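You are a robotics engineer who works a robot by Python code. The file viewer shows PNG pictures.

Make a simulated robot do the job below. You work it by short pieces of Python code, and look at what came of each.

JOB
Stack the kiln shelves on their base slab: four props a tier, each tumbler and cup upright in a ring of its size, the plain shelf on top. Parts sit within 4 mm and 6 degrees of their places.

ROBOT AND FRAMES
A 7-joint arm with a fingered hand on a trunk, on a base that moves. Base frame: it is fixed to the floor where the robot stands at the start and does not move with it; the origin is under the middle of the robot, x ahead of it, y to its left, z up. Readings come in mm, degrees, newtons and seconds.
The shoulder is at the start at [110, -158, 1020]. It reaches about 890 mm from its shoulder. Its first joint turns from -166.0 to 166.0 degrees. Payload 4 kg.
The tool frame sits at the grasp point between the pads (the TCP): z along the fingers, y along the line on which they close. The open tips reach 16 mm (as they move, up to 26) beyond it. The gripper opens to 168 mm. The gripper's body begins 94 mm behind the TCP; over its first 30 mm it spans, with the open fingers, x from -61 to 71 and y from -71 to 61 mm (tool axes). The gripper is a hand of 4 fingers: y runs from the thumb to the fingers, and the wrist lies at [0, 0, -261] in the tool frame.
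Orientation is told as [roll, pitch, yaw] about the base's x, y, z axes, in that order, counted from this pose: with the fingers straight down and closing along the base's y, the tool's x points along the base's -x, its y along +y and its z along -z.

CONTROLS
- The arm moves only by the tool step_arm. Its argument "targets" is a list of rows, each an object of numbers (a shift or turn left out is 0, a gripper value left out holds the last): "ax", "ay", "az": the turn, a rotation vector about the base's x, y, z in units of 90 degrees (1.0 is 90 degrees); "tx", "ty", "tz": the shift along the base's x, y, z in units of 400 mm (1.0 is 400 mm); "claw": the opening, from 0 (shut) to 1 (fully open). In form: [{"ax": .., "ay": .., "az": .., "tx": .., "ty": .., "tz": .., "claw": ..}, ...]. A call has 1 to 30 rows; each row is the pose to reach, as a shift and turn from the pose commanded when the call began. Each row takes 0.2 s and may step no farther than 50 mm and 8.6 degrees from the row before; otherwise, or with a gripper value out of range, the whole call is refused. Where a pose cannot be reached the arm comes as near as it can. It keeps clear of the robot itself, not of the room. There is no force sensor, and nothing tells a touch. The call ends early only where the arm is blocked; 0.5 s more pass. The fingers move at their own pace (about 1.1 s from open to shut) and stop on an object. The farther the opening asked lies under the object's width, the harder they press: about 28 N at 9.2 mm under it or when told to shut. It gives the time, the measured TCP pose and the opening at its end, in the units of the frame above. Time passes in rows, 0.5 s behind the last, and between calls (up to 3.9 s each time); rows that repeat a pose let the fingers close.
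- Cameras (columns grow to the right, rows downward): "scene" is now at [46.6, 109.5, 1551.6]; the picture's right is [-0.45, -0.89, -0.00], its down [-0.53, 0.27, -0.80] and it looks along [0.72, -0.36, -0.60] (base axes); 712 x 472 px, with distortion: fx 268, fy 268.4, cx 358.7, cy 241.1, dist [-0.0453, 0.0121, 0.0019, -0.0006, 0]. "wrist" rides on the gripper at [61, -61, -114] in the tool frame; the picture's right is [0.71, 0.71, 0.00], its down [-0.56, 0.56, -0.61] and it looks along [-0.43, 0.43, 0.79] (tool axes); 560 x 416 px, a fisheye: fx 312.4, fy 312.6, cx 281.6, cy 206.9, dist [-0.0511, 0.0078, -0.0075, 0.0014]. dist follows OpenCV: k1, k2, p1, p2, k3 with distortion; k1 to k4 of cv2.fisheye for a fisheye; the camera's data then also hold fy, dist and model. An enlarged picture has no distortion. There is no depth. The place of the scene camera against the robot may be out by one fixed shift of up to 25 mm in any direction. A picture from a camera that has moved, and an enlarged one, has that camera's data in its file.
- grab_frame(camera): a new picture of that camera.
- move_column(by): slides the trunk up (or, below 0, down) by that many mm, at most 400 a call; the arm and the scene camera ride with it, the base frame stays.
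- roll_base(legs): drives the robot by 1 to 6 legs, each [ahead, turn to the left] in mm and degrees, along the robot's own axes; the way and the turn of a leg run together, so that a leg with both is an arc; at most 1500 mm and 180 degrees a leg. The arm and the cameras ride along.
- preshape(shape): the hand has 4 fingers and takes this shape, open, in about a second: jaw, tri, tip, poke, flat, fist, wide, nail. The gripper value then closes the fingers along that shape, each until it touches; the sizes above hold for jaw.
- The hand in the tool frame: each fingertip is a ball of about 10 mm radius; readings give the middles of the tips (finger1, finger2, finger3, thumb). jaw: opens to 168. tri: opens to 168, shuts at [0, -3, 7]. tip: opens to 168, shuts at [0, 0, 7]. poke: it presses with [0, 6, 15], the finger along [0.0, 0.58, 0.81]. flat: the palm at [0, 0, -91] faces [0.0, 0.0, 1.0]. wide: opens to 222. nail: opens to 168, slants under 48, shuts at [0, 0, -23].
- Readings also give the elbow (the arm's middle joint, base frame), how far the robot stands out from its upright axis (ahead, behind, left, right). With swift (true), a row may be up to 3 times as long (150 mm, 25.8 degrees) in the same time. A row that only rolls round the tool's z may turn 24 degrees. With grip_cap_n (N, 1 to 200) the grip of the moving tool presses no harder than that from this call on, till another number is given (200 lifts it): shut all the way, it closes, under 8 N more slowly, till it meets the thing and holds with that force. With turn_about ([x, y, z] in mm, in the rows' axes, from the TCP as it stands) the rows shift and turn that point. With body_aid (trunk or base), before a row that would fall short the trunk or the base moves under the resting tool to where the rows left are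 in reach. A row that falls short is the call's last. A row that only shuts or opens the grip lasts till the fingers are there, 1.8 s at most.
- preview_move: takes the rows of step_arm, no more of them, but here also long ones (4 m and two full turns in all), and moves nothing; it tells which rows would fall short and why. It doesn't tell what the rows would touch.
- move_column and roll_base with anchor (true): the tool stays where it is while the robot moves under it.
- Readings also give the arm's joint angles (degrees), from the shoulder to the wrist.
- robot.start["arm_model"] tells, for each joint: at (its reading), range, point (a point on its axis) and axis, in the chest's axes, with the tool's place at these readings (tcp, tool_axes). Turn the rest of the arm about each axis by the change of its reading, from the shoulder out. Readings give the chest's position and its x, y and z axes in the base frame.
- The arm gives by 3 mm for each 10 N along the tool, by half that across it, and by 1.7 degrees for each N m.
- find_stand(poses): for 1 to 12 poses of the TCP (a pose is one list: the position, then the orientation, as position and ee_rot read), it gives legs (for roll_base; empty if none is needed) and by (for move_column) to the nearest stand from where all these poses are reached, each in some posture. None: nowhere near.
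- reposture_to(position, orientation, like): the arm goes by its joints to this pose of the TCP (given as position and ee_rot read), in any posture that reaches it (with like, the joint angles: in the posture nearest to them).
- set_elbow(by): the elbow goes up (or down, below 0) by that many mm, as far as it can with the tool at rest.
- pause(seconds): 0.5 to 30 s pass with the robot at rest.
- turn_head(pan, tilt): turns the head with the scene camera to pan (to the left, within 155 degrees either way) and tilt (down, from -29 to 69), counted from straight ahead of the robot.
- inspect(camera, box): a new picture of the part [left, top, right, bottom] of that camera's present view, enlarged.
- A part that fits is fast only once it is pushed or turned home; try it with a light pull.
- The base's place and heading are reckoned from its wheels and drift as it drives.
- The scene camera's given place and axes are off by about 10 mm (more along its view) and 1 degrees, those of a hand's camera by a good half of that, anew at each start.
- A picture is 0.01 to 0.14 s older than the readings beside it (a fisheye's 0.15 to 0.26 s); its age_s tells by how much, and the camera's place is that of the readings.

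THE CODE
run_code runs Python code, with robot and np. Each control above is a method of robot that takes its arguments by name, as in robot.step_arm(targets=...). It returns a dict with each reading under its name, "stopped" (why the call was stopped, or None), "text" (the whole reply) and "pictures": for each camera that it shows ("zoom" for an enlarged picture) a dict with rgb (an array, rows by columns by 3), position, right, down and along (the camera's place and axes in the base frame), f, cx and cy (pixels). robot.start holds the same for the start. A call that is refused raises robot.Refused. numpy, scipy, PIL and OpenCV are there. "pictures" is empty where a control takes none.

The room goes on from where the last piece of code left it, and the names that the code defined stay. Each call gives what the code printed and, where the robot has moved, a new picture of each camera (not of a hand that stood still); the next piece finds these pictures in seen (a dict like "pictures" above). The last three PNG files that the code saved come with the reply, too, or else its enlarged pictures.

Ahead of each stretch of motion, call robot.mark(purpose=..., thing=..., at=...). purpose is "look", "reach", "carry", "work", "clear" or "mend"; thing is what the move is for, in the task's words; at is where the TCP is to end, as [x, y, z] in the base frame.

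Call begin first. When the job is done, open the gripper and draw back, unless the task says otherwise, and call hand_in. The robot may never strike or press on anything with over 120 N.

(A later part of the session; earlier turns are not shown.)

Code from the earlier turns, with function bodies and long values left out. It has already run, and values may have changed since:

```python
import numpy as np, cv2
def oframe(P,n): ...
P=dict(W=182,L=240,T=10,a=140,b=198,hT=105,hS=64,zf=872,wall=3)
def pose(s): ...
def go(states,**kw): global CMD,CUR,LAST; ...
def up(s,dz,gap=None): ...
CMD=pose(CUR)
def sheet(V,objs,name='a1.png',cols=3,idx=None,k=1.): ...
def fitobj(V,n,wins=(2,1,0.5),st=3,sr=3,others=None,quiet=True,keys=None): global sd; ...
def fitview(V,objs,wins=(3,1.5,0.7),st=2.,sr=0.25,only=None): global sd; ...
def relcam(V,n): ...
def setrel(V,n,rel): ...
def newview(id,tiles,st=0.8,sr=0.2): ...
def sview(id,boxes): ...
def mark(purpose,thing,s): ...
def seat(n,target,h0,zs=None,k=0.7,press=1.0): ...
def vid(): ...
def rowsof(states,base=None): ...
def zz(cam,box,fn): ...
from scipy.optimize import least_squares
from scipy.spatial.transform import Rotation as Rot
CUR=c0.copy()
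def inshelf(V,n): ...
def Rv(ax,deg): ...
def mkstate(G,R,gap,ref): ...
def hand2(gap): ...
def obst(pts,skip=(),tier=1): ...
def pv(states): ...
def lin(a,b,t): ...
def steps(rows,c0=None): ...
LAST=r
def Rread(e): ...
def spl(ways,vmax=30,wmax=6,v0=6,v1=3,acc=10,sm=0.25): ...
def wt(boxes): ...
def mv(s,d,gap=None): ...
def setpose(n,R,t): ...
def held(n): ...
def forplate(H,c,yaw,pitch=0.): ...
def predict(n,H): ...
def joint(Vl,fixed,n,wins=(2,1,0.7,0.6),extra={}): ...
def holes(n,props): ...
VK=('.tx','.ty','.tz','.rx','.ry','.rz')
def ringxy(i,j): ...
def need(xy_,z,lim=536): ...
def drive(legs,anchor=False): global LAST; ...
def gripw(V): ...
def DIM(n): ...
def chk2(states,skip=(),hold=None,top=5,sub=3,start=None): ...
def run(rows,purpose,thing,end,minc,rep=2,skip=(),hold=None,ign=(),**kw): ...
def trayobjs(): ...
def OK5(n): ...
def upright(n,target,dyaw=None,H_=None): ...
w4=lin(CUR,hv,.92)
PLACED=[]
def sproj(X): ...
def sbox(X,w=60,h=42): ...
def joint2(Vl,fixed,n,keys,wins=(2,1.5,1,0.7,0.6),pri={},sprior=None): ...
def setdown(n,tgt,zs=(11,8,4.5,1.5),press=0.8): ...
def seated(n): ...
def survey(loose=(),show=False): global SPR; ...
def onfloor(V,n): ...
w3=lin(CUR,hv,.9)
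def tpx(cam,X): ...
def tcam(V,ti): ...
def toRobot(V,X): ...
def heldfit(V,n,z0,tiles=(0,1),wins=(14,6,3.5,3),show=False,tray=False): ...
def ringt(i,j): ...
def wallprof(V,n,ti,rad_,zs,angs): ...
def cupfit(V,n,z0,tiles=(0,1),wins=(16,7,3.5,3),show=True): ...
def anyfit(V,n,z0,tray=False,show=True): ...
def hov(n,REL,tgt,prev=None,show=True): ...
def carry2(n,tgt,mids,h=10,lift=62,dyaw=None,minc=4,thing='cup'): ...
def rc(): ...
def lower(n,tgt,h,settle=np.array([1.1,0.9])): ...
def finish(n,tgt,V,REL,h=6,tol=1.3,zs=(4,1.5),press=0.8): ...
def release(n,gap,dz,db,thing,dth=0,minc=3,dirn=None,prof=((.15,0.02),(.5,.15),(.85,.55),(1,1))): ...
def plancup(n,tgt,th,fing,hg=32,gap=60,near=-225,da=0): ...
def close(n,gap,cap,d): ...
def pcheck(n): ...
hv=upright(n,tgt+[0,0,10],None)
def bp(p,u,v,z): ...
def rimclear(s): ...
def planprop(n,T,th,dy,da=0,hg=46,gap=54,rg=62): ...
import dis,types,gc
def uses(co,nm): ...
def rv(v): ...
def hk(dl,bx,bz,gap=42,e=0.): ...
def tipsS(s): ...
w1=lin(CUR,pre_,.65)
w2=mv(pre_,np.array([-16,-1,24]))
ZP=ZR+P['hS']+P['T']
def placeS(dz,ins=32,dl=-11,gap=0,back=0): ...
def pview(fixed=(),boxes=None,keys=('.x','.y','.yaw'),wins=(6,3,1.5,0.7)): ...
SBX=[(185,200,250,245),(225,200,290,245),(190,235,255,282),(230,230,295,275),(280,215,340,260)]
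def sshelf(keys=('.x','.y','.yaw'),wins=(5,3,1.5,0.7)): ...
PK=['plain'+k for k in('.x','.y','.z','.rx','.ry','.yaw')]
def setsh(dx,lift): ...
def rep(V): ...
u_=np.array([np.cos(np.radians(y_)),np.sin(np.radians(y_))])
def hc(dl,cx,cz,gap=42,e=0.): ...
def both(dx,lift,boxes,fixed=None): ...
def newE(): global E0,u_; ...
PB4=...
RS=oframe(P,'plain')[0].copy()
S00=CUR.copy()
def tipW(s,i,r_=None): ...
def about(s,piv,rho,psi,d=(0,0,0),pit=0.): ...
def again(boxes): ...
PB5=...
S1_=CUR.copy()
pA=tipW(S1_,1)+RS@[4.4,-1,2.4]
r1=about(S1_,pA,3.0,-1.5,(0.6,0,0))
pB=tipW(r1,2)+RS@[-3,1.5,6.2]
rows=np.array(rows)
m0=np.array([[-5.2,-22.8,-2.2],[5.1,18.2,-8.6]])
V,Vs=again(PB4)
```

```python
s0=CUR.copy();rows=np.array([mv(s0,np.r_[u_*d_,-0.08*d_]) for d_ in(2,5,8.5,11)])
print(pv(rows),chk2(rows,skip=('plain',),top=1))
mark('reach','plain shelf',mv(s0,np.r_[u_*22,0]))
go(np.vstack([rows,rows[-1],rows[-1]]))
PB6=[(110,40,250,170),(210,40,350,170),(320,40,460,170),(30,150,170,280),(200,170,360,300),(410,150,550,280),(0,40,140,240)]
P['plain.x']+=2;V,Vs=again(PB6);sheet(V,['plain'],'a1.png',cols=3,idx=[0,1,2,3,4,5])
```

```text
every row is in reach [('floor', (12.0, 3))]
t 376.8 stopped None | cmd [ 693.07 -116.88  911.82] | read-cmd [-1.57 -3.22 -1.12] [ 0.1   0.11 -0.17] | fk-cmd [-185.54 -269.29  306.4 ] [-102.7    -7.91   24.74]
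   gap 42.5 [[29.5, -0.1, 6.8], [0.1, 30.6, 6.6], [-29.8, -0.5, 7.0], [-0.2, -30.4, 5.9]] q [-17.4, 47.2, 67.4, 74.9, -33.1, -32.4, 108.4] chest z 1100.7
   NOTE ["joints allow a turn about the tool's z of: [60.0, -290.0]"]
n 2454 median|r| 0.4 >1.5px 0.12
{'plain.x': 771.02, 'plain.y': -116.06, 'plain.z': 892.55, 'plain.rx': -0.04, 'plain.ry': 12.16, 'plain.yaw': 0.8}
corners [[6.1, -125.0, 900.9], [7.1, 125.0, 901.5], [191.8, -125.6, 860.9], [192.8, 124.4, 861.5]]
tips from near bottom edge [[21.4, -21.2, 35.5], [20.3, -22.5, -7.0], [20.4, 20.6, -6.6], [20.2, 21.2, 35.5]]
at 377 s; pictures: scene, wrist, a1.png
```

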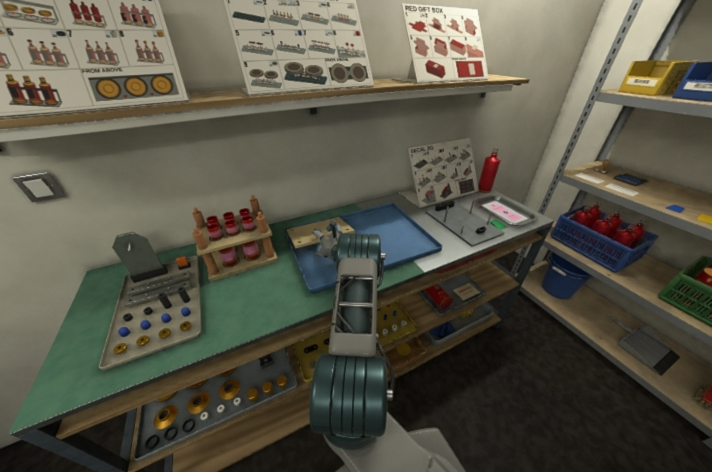

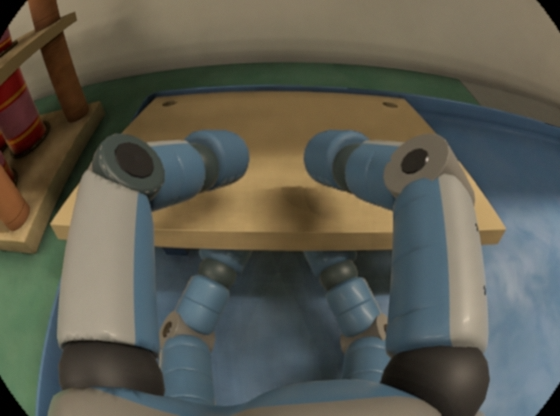

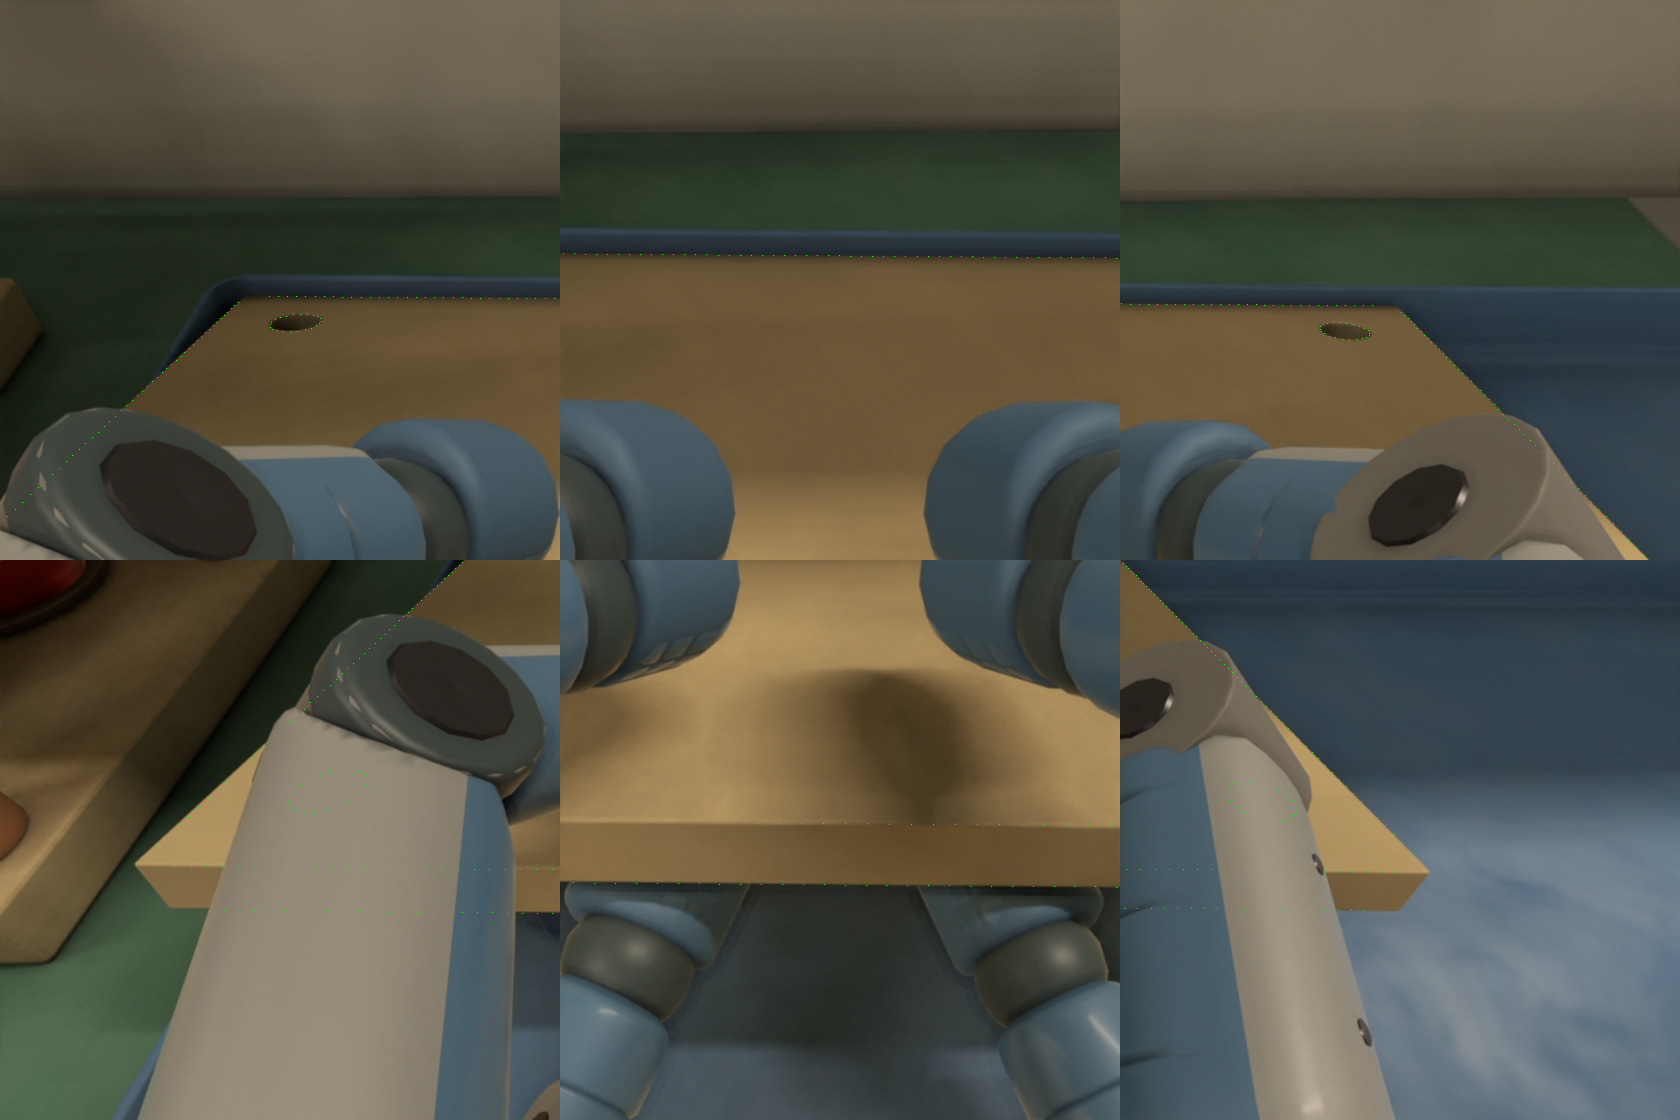

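```python
s0=CUR.copy();rows=[mv(s0,np.r_[u_*d_+np.array([-u_[1],u_[0]])*0.05*d_,-0.1*d_]) for d_ in(2.5,6,10,12.5)]
s=rows[-1].copy();s[6]=0;rows=np.array(rows+[s]);print(pv(rows),chk2(rows[:-1],skip=('plain',),top=1))
go(rows,grip_cap_n=200)
RS_,t_=oframe(P,'plain');g=np.degrees(np.arcsin(0.2))
nb=RS_@[-95,0,-P['T']]+t_+[0,0,12];R_=Rv([0,0,1],P['plain.yaw'])@Rv([0,1,0],16.5);setpose('plain',R_,nb+np.r_[u_*2,0]-R_@[-95,0,-P['T']])
zz('scene',(280,205,350,265),'z2.png');
```

```text
every row is in reach [('floor', (10.7, 3))]
t 380.4 stopped None | cmd [ 705.56 -116.03  910.57] | read-cmd [ 0.74 -2.87 -1.57] [ 0.04 -0.05 -0.13] | fk-cmd [-185.39 -279.64  302.7 ] [-102.2    -6.61   24.98]
   gap 14.4 [[9.0, -0.7, 6.7], [0.4, 25.6, 5.5], [-26.8, 0.1, 4.9], [0.4, -9.1, 6.9]] q [-16.2, 44.4, 69.3, 70.9, -30.9, -31.3, 110.9] chest z 1098.2
   NOTE ["joints allow a turn about the tool's z of: [60.0, -290.0]"]
at 380 s; pictures: scene, wrist, z2.png
```

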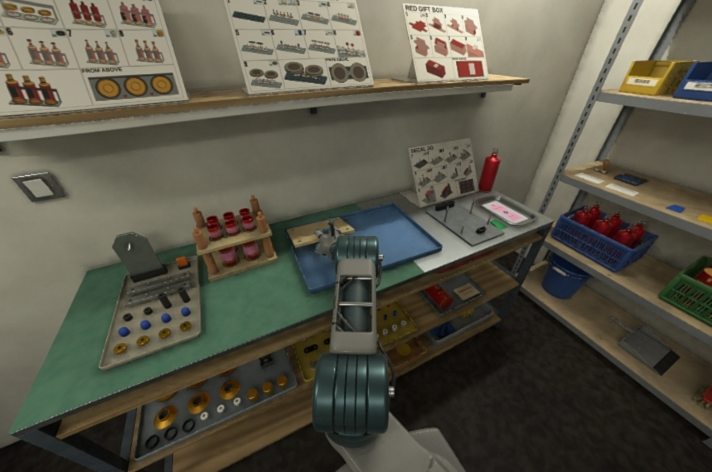

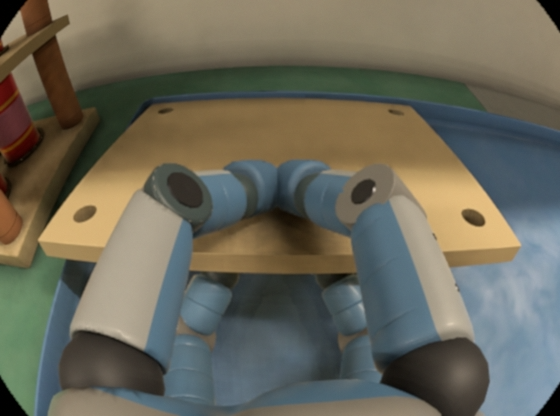

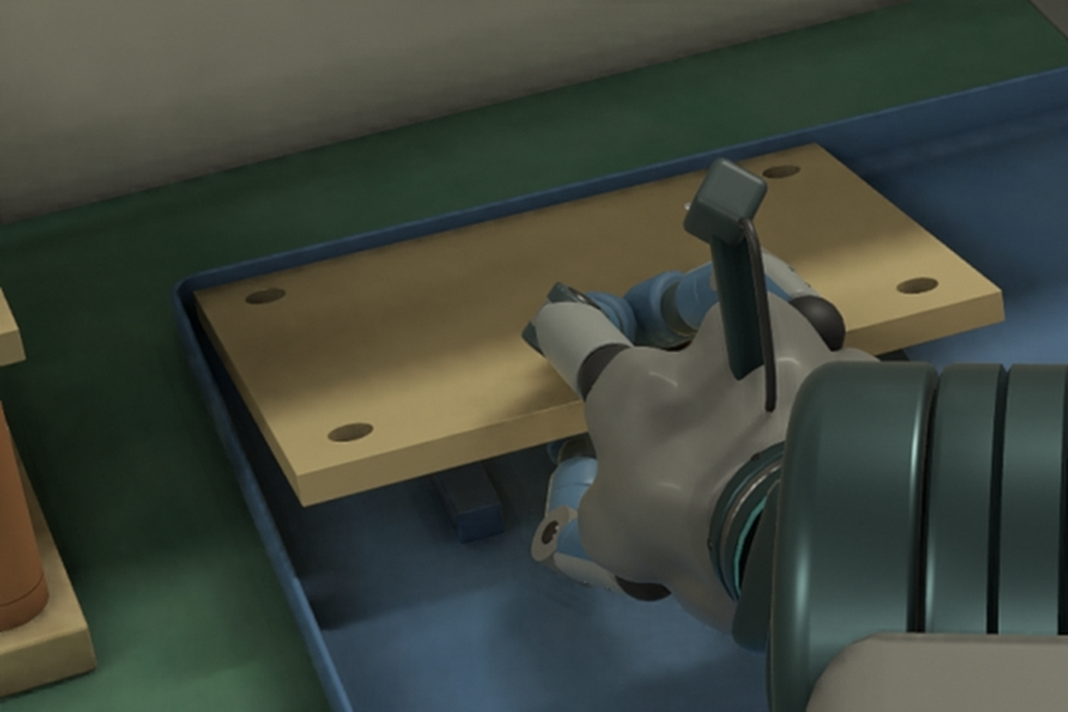

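```python
s0=CUR.copy();print(s0.round(1))
def tl(s0,dl,dx,dz):
    s=mv(s0,np.r_[u_*dx,dz]);s[4]=90-dl;return s
rows=np.array([tl(s0,*a) for a in((11,0,1.5),(8,0,4.5),(5,-0.5,9),(2,-1.5,15),(-0.5,-3,23),(-2.5,-4,32))])
print(steps(rows),pv(rows))
CURg=[r_.copy() for r_ in rows]
for r_ in CURg: r_[6]=32
print(chk2(CURg,start=CURg[0],skip=('plain',),top=2))
mark('carry','plain shelf',placeS(0))
go(np.vstack([rows,rows[-1],rows[-1]]))
zz('scene',(280,200,350,260),'z2.png');
```

```text
[ 712.4 -115.9  908.9    1.2   76.6 -223.5    0.     7. ]
(np.float64(8.811945392704612), np.float64(3.0000000000000404)) every row is in reach
[('floor', (12.3, 0)), ('ring', (146.1, 0))]
t 382.7 stopped None | cmd [ 701.38 -116.1   940.64] | read-cmd [ 1.22 -1.4  -1.44] [ 0.22  0.31 -0.13] | fk-cmd [-193.06 -257.72  311.97] [-109.8   -15.82   -0.52]
   gap 15.0 [[10.1, -0.2, 7.0], [0.2, 24.7, 4.5], [-25.0, 0.0, 3.5], [0.3, -10.2, 6.1]] q [-15.3, 45.9, 77.3, 66.6, -45.2, -46.8, 99.9] chest z 1098.2
   NOTE ["joints allow a turn about the tool's z of: [70.0, -290.0]"]
at 383 s; pictures: scene, wrist, z2.png
```

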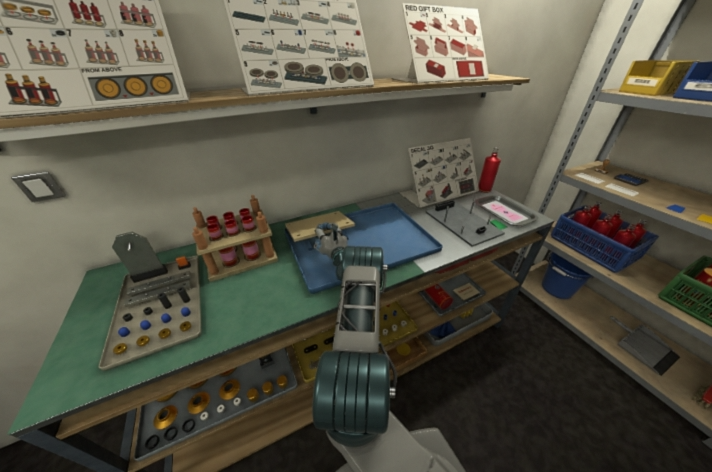

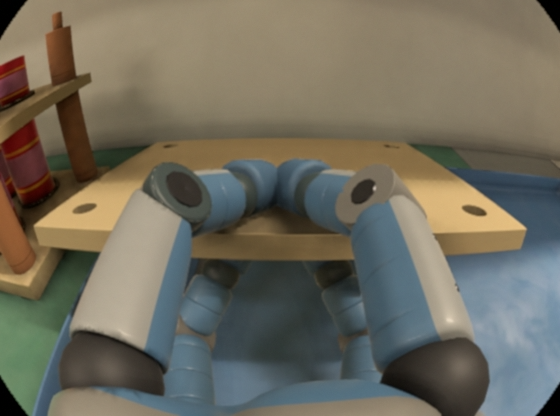

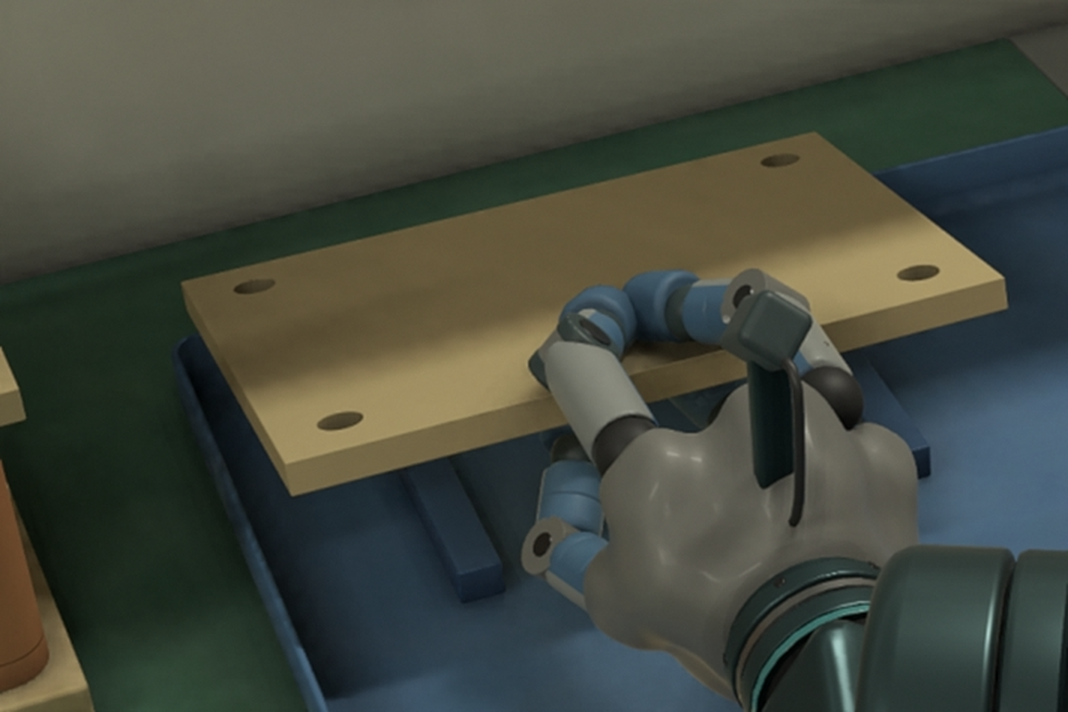

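```python
PB7=[(100,110,230,200),(215,110,345,200),(340,110,470,200),(20,170,150,280),(200,190,360,300),(420,170,550,280),(0,0,130,150),(0,130,130,300)]
V=newview(vid(),wt(PB7),st=3,sr=0.3);Vs=sview(vid().replace('vw','vs'),SBX[:4]+[(280,205,340,250),(305,200,365,245)])
for k in VK: P[Vs['id']+k]=P['vs145'+k]
FX=['ring','slab','T1','T2','T3']+PLACED
fitview(V,FX+['U1','U2','U3','U4'],wins=(4,2,1,0.7),st=2.5,sr=0.25)
# start from the four top corners picked in the scene picture
pz=robot.inspect(camera='scene',box=(280,200,350,260))['pictures']['zoom']
R0=Rv([0,0,1],1.0)@Rv([0,1,0],12);setpose('plain',R0,CUR[:3]+R0@[95-33,0,0])
cam=tcam(Vs,4);Hs=None
pix=np.array([[182,282],[815,132],[1004,277],[287,464]])/1.5
dirs=np.array([np.array(pz['along'])+(u-pz['cx'])/pz['f']*np.array(pz['right'])+(v-pz['cy'])/pz['f']*np.array(pz['down']) for u,v in pix])
t4=cam[2];uv=np.c_[t4['cx']+t4['f']*(dirs@t4['right'])/(dirs@t4['along']),t4['cy']+t4['f']*(dirs@t4['down'])/(dirs@t4['along'])]
Xc=np.array([[95,125,0],[95,-125,0],[-95,-125,0],[-95,125,0.]])
def f_(v):
    R=Rv([0,0,1],v[3])@Rv([0,1,0],v[4])@Rv([1,0,0],v[5]);return (tpx(cam,Xc@R.T+v[:3])-uv).ravel()
o=least_squares(f_,[P['plain.x'],P['plain.y'],P['plain.z'],1,12,0]);print(o.x.round(1),np.abs(o.fun).max())
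v=o.x;setpose('plain',Rv([0,0,1],v[3])@Rv([0,1,0],v[4])@Rv([1,0,0],v[5]),v[:3])
joint([V,Vs],FX,'plain',wins=(4,3,2,1,0.7));rep(V)
print('droop',round(P['plain.ry']-(90-CUR[4]),2))
sheet(V,['plain'],'a1.png',cols=3,idx=[0,1,2,3,4,5])
```

```text
n 740 median|r| 0.49 >1.5px 0.11
   vw166.tx 0.08±0.23, vw166.ty 1.38±0.32, vw166.tz 1.10±0.34, vw166.rx -0.01±0.07, vw166.ry 0.28±0.05, vw166.rz -0.14±0.05
[ 772.  -117.7  923.1    0.7   12.7   -0.3] 0.3167740906881136
n 2674 median|r| 0.43 >1.5px 0.13
{'plain.x': 768.67, 'plain.y': -116.13, 'plain.z': 925.66, 'plain.rx': -0.34, 'plain.ry': 12.69, 'plain.yaw': 0.76}
corners [[3.7, -124.9, 935.6], [4.8, 125.1, 934.8], [189.1, -125.9, 893.8], [190.2, 124.1, 893.0]]
tips from near bottom edge [[33.2, -6.2, 21.2], [37.3, -16.9, -3.2], [36.1, 18.4, -3.9], [32.1, 7.8, 21.1]]
droop 15.19
at 383 s; pictures: a1.png
```

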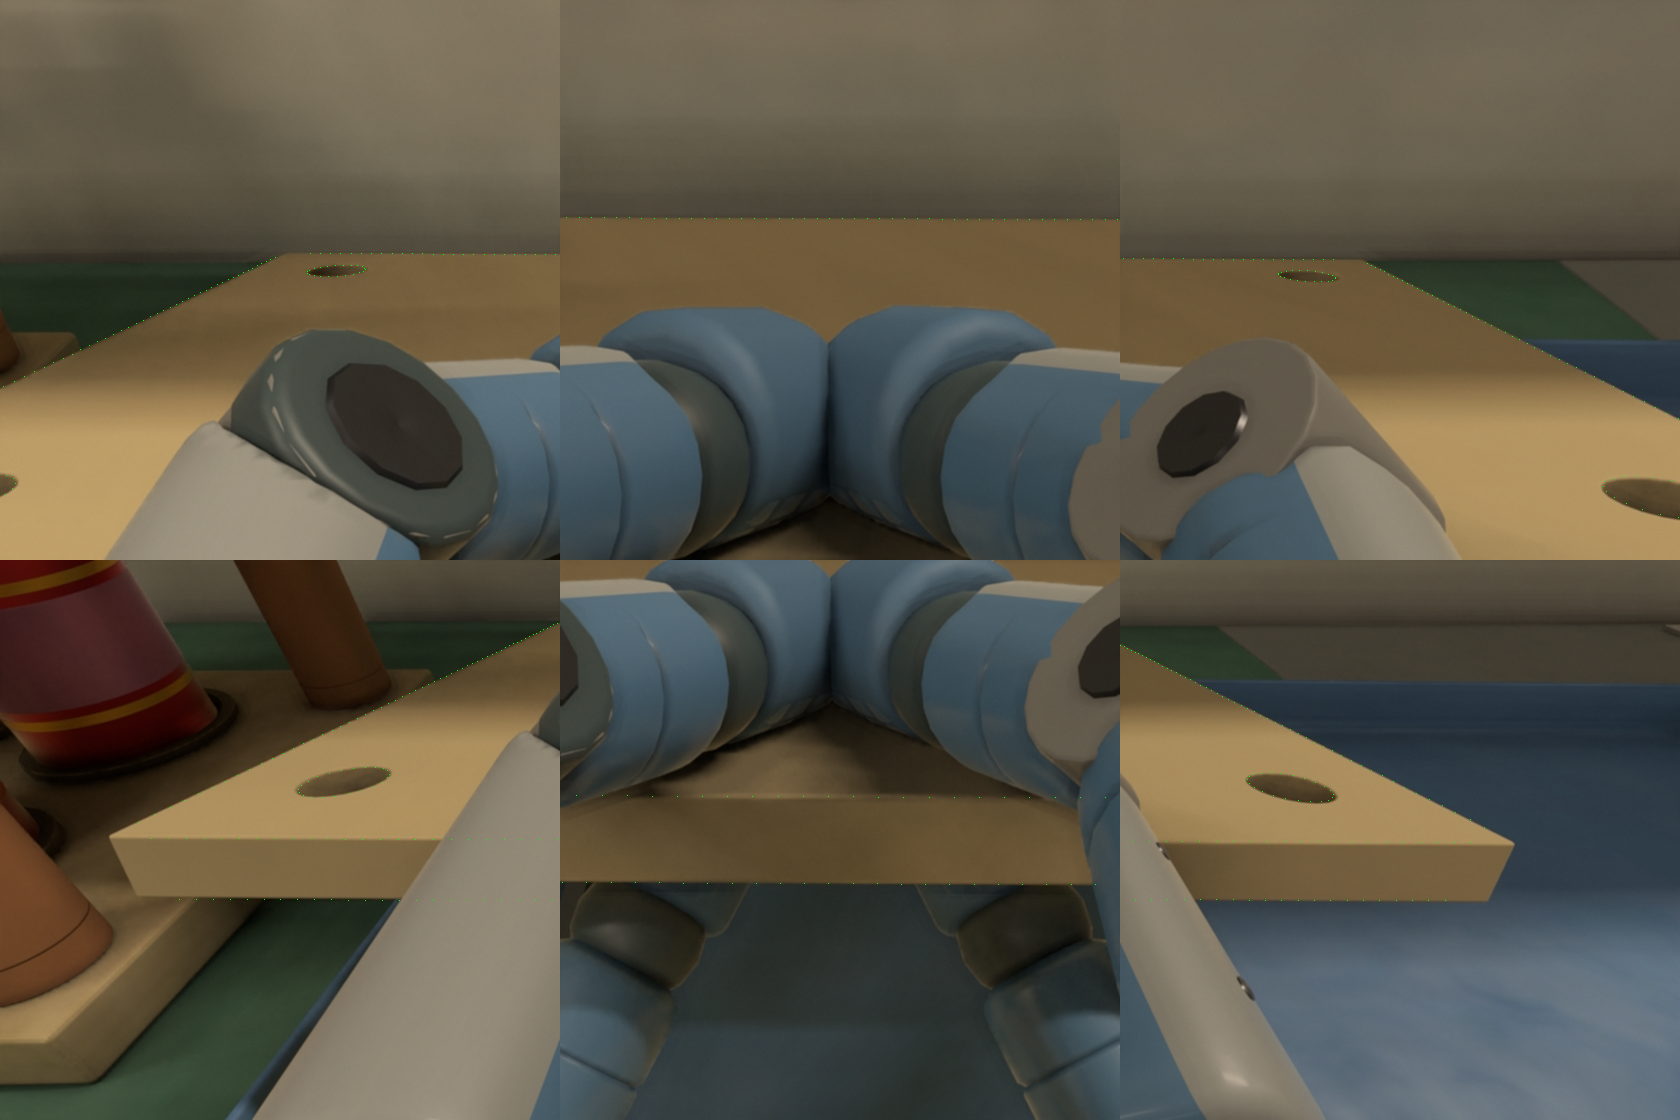

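```python
n='plain';Hh_=held(n);REL=relcam(V,n)
UP=['S4','S2','S1','S3']
pc_=np.mean([[P[m+'.x'],P[m+'.y']] for m in UP],0);print(pc_.round(2),round(P['ring.x'],2),round(P['ring.y'],2),P['ring.yaw'])
def chkp(rows,H_,gapl=33,start=None,sub=3):
    L=[CUR if start is None else start]+list(rows);best={}
    pts=np.array([[x,y,z] for x in np.linspace(-95,95,39) for y in np.linspace(-125,125,51) for z in(-P['T'],)]+[[x,125,0] for x in np.linspace(-95,95,39)])
    for i,(a,b) in enumerate(zip(L[:-1],L[1:])):
        for t in np.arange(1,sub+1)/sub:
            s=lin(a,b,t);p,R=pose(s);Hh=hand2(gapl);o=obst(np.c_[Hh[:,:3]@R.T+p,Hh[:,3]],('plain',))
            W=pts@(R@H_[0]).T+s[:3]+R@H_[1]
            for k,v in obst(np.c_[W,np.zeros(len(W))],('plain',)).items(): o['~'+k]=v
            for k,v in o.items():
                if k not in best or v<best[k][0]: best[k]=(round(float(v),1),i)
    return sorted(best.items(),key=lambda kv:kv[1][0])[:7]
seat=forplate(Hh_,[pc_[0],pc_[1],ZP],P['ring.yaw']);hv=up(seat,19+10);print(seat.round(1),chkp([seat],Hh_,start=seat))
w1=lin(CUR,hv,.85);w1[:3]=[690,-118,1010]
w2=lin(CUR,hv,1);w2[:3]=[660,-85,1098]
w3=hv.copy();w3[:3]=[652,60,1118]
w4=hv.copy();w4[:3]=[668,185,1118]
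w5=mv(hv,np.array([-8,-1,12]))
rows=spl([w1,w2,w3,w4,w5,hv],vmax=27,v0=6,v1=3,acc=5,sm=0.7)
print(len(rows),steps(rows),chkp(rows,Hh_),pv(rows[:30]))
print(rows[:,:6].round(0))
```

```text
[775.93 209.86] 776.23 209.87 3.06
Traceback (most recent call last):
  File "code234", line 15, in <module>
    seat=forplate(Hh_,[pc_[0],pc_[1],ZP],P['ring.yaw']);hv=up(seat,19+10);print(seat.round(1),chkp([seat],Hh_,start=seat))
  File "code121", line 5, in forplate
    return mkstate(np.array(c)-Rt@H[1],Rt,CUR[6],CUR)
  File "code100", line 7, in mkstate
    assert np.abs(pose(s)[1]-R).max()<2e-3,np.abs(pose(s)[1]-R).max()
           ^^^^^^^^^^^^^^^^^^^^^^^^^^^^^^^
AssertionError: 1.8607420815349867
at 383 s; pictures: none, as the robot has not moved
```

```python
mine=['R0','S1_','S00','E00','RS','RS_','R_','t_','g','tl','rep','both','again','about','cam','Hs','pix','dirs','t4','uv','Xc','f_','o','v','FX','UP','PB','T_','A_','pc','im','col','s','s0','s_','q','cs','tw','ne','y_','u_','x0','e0','r1','m0','nb','c','c0','c1','c3','d','h','fl','fs','old','new','keep','PK','SBX','ZP','seq','pre_','a_','b_','d_','r_','X_','X','Vw','Vs','pz','p','R','W','Hh','lo','hv','H_','w','ws','mids','t','a','m','k','x','y0','blue','nm','ij','th','da','dy','hg','z0','tilt','Rr','bk','f','i','r','tp','pA','pB','CURg','Hh_','pc_','seat']
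def gl(co):
    out=set(i.argval for i in dis.get_instructions(co) if i.opname=='LOAD_GLOBAL')
    for k in co.co_consts:
        if isinstance(k,types.CodeType): out|=gl(k)
    return out
use={}
for k_,v_ in list(globals().items()):
    if isinstance(v_,types.FunctionType) and v_.__globals__ is globals():
        for nm_ in gl(v_.__code__)&set(mine): use.setdefault(nm_,[]).append(k_)
for k_,v_ in use.items(): print(k_,v_)
```

```text
R0 ['Rof', 'Eof', 'Rtool', 'tostate', 'fk2']
PB ['ba', 'pview']
u_ ['tl', 'setsh', 'both', 'newE']
ZP ['placeS']
SBX ['sshelf', 'both', 'again']
rep ['both', 'again']
RS ['about']
Xc ['f_']
cam ['f_']
uv ['f_']
at 383 s; pictures: none, as the robot has not moved
```

```python
R0=np.diag([-1.,1,-1])
p_,Rt_=pose(CUR);print((p_-LAST['position']).round(1),np.degrees(Rot.from_matrix(Rt_@Rread(LAST['ee_rot']).T).as_rotvec()).round(2),np.abs(CMD[1]-Rt_).max(),np.abs(CMD[0]-p_).max());print(Rt_.round(2))
print(rowsof(np.array([CUR,up(CUR,10)])))
joint([V,Vs],FX,'plain',wins=(1,0.7));rep(V)
Hh_=held(n);REL=relcam(V,n)
seat=forplate(Hh_,[pc_[0],pc_[1],ZP],P['ring.yaw']);hv=up(seat,19+10);print(seat.round(1),chkp([seat],Hh_,start=seat))
w1=lin(CUR,hv,.85);w1[:3]=[690,-118,1010]
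w2=lin(CUR,hv,1);w2[:3]=[660,-85,1098]
w3=hv.copy();w3[:3]=[652,60,1118]
w4=hv.copy();w4[:3]=[668,185,1118]
w5=mv(hv,np.array([-8,-1,12]))
rows=spl([w1,w2,w3,w4,w5,hv],vmax=27,v0=6,v1=3,acc=5,sm=0.7)
print(len(rows),steps(rows),chkp(rows,Hh_),pv(rows[:30]))
print(rows[:,:6].round(0))
```

```text
[-1.2  1.4  1.4] [-0.22 -0.31  0.13] 9.829605317818874e-05 0.0004967512464020274
[[-0.02  0.05  1.  ]
 [-0.7  -0.71  0.02]
 [ 0.71 -0.7   0.04]]
[{'ax': 6.459617129229239e-05, 'ay': 4.6199898244471977e-05, 'az': -4.2409888468253165e-05, 'tx': -8.0430281172994e-08, 'ty': 1.2418781160050684e-06, 'tz': 1.230353491621372e-06, 'claw': 0.0}, {'ax': 6.459617129229239e-05, 'ay': 4.6199898244471977e-05, 'az': -4.2409888468253165e-05, 'tx': -8.0430281172994e-08, 'ty': 1.2418781160050684e-06, 'tz': 0.02500123035349162, 'claw': 0.0}]
n 2674 median|r| 0.43 >1.5px 0.13
{'plain.x': 768.67, 'plain.y': -116.14, 'plain.z': 925.66, 'plain.rx': -0.34, 'plain.ry': 12.69, 'plain.yaw': 0.76}
corners [[3.8, -124.9, 935.6], [4.8, 125.1, 934.8], [189.1, -125.9, 893.8], [190.2, 124.1, 893.0]]
tips from near bottom edge [[33.2, -6.3, 21.2], [37.3, -16.9, -3.2], [36.1, 18.4, -3.9], [32.1, 7.7, 21.1]]
[ 713.8  207.5 1061.5    3.5  105.2 -221.3    0.     7. ] [('~S1', (-0.0, 0)), ('~S2', (-0.0, 0)), ('~S3', (-0.0, 0)), ('~S4', (-0.0, 0)), ('C6', (6.0, 0)), ('ring', (9.8, 0)), ('~C1', (14.7, 0))]
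23 (np.float64(26.29606640252926), np.float64(3.4876836188884384)) [('~S1', (10.0, 22)), ('~S2', (10.0, 22)), ('~S3', (10.0, 22)), ('~S4', (10.0, 22)), ('floor', (22.5, 0)), ('C6', (26.7, 22)), ('C5', (27.9, 22))] every row is in reach
[[ 706. -116.  949.    1.   94. -223.]
 [ 703. -117.  962.    2.   96. -223.]
 [ 698. -117.  979.    2.   98. -222.]
 [ 692. -118. 1001.    3.  102. -222.]
 [ 685. -112. 1025.    3.  104. -222.]
 [ 677. -104. 1049.    3.  104. -221.]
 [ 669.  -95. 1072.    3.  105. -221.]
 [ 661.  -85. 1095.    4.  105. -221.]
 [ 659.  -62. 1101.    4.  105. -221.]
 [ 657.  -36. 1105.    4.  105. -221.]
 [ 656.  -10. 1108.    4.  105. -221.]
 [ 654.   16. 1112.    4.  105. -221.]
 [ 653.   42. 1116.    4.  105. -221.]
 [ 653.   68. 1118.    4.  105. -221.]
 [ 656.   94. 1118.    4.  105. -221.]
 [ 660.  120. 1118.    4.  105. -221.]
 [ 663.  146. 1118.    4.  105. -221.]
 [ 666.  172. 1118.    4.  105. -221.]
 [ 677.  190. 1114.    4.  105. -221.]
 [ 693.  199. 1108.    4.  105. -221.]
 [ 704.  205. 1102.    4.  105. -221.]
 [ 711.  207. 1095.    4.  105. -221.]
 [ 714.  207. 1091.    4.  105. -221.]]
at 383 s; pictures: scene, wrist
```

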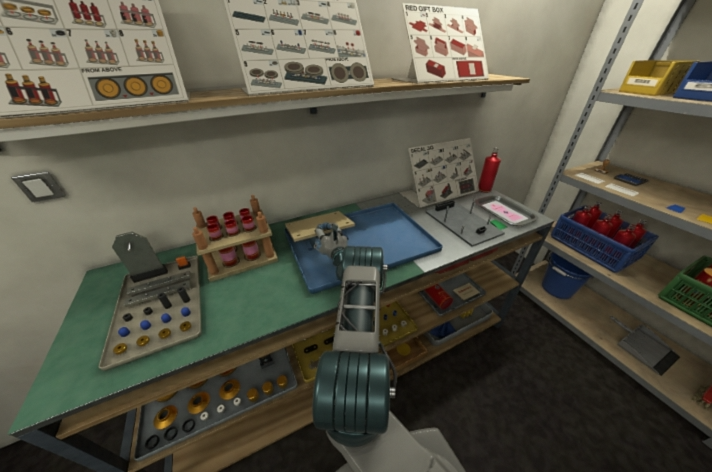

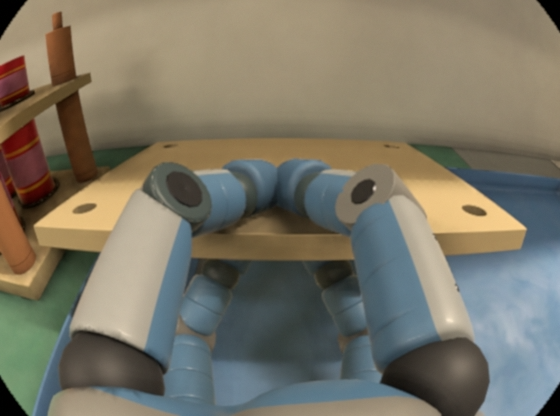

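```python
hv=up(seat,19+13);w5=mv(hv,np.array([-9,-1,11]))
rows=spl([w1,w2,w3,w4,w5,hv],vmax=27,v0=6,v1=3,acc=5,sm=0.7)
c_=chkp(rows,Hh_);print(len(rows),steps(rows),c_[:5],pv(rows));assert c_[0][1][0]>10
mark('carry','plain shelf',seat)
go(np.vstack([rows,rows[-1],rows[-1]]))
zz('scene',(180,180,300,260),'z2.png');
```

```text
23 (np.float64(26.230566621065076), np.float64(3.4763503593232836)) [('~S1', (13.0, 22)), ('~S2', (13.0, 22)), ('~S3', (13.0, 22)), ('~S4', (13.0, 22)), ('floor', (22.5, 0))] every row is in reach
t 389.1 stopped None | cmd [ 707.04  207.07 1091.71] | read-cmd [-3.64 -0.47  0.69] [0.06 0.2  0.07] | fk-cmd [ -29.96 -373.02  297.2 ] [-82.14   0.22 -27.21]
   gap 15.0 [[9.2, 0.5, 6.0], [-0.5, 24.7, 4.4], [-25.4, 0.1, 5.2], [0.1, -8.3, 5.4]] q [-49.4, 42.3, 63.0, 66.7, 10.2, -54.4, 141.6] chest z 1093.3
   NOTE ["joints allow a turn about the tool's z of: [30.0, -330.0]"]
at 389 s; pictures: scene, wrist, z2.png
```

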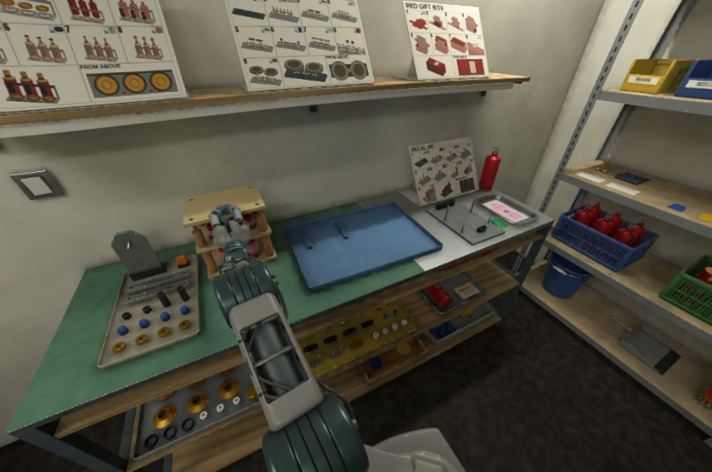

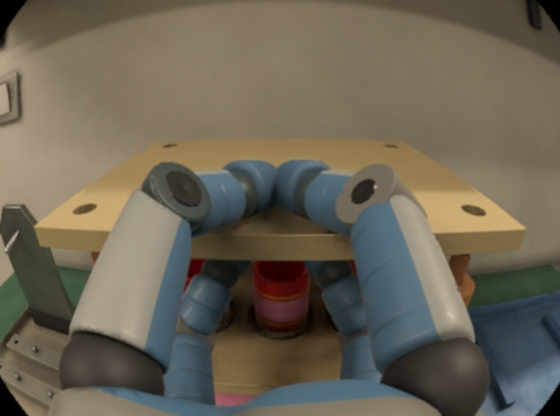

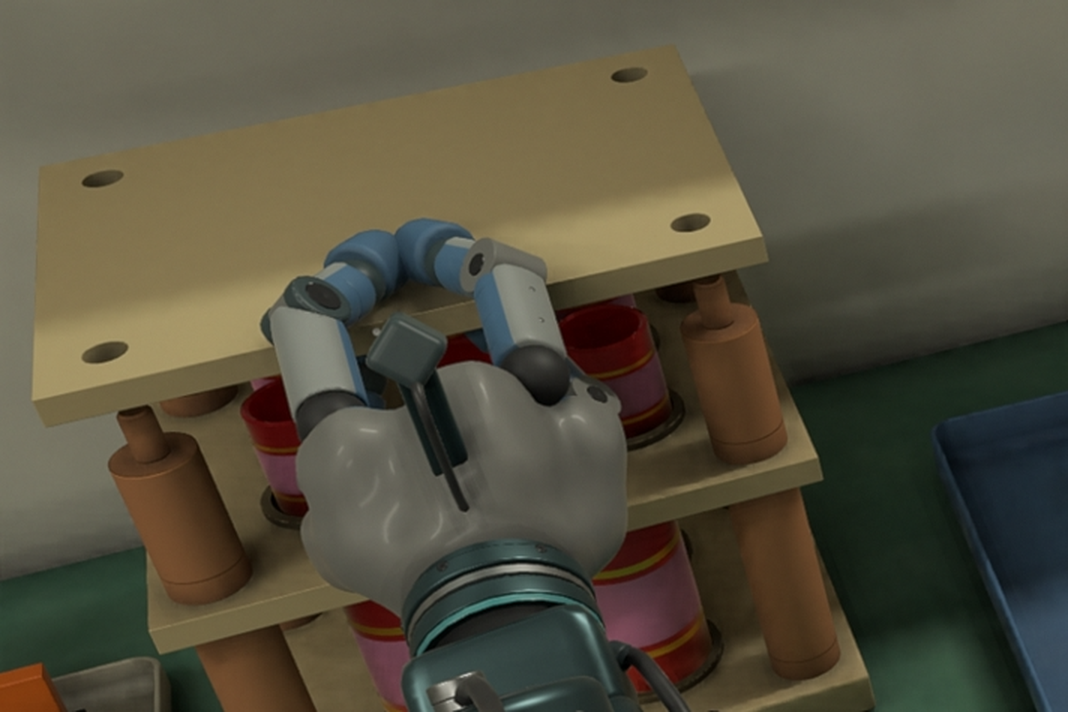

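```python
WB2=[(100,110,230,200),(215,110,345,200),(340,110,470,200),(20,170,150,290),(200,200,360,345),(420,170,550,320),(190,300,370,412)]
SB2=[(178,190,238,232),(222,180,282,222),(180,218,240,260),(235,203,295,245),(190,245,250,287),(240,230,300,272)]
FX=['ring','slab','T1','T2']+PLACED
predict(n,Hh_)
Vn=newview(vid(),wt(WB2),st=2.5,sr=0.3);Vsn=sview(vid().replace('vw','vs'),SB2)
for k in VK: P[Vsn['id']+k]=P[Vs['id']+k]
setrel(Vn,n,REL);fitview(Vn,FX,wins=(5,3,1.5,0.7),st=2.5,sr=0.2);fitview(Vsn,FX,wins=(5,3,1.5,0.8),st=4,sr=0.25)
setrel(Vn,n,REL);fitobj(Vn,n,wins=(3,2,1,0.6),keys=PK)
joint([Vn,Vsn],FX,n,wins=(2,1.5,1,0.7,0.6))
print(holes(n,UP).round(2));print('tips',(inshelf(Vn,n)+[95,0,P['T']]).round(1).tolist(),'droop',round(P[n+'.ry']-(90-CUR[4]),2))
sheet(Vn,FX+[n],'a1.png',cols=4);sheet(Vsn,FX+[n],'a2.png',cols=3)
```

```text
n 101 median|r| 0.36 >1.5px 0.2
   vw168.tx 0.44±0.60, vw168.ty 0.95±0.68, vw168.tz 0.08±0.62, vw168.rx 0.02±0.16, vw168.ry -0.03±0.18, vw168.rz 0.01±0.19
n 827 median|r| 0.46 >1.5px 0.14
   vs169.tx -1.56±0.71, vs169.ty -1.63±0.99, vs169.tz 1.04±0.97, vs169.rx 0.09±0.03, vs169.ry 0.03±0.06, vs169.rz 0.03±0.05
n 218 median|r| 0.16 >1.5px 0.04
   plain.x 773.30±0.15, plain.y 211.43±0.19, plain.z 1094.17±0.05, plain.rx -0.09±0.05, plain.ry -0.74±0.03, plain.yaw 3.18±0.11
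n 1453 median|r| 0.4 >1.5px 0.12
{'plain.x': 772.86, 'plain.y': 210.45, 'plain.z': 1095.12, 'plain.rx': 0.05, 'plain.ry': -0.64, 'plain.yaw': 3.21}
[[-3.82  0.26 17.07]
 [-2.92  1.63 17.03]
 [-1.73  0.89 15.41]
 [-3.29 -0.36 15.45]]
tips [[31.7, -5.8, 19.1], [36.2, -16.1, -4.5], [36.9, 18.9, -4.6], [31.1, 6.8, 18.7]] droop 14.56
at 389 s; pictures: none, as the robot has not moved
```

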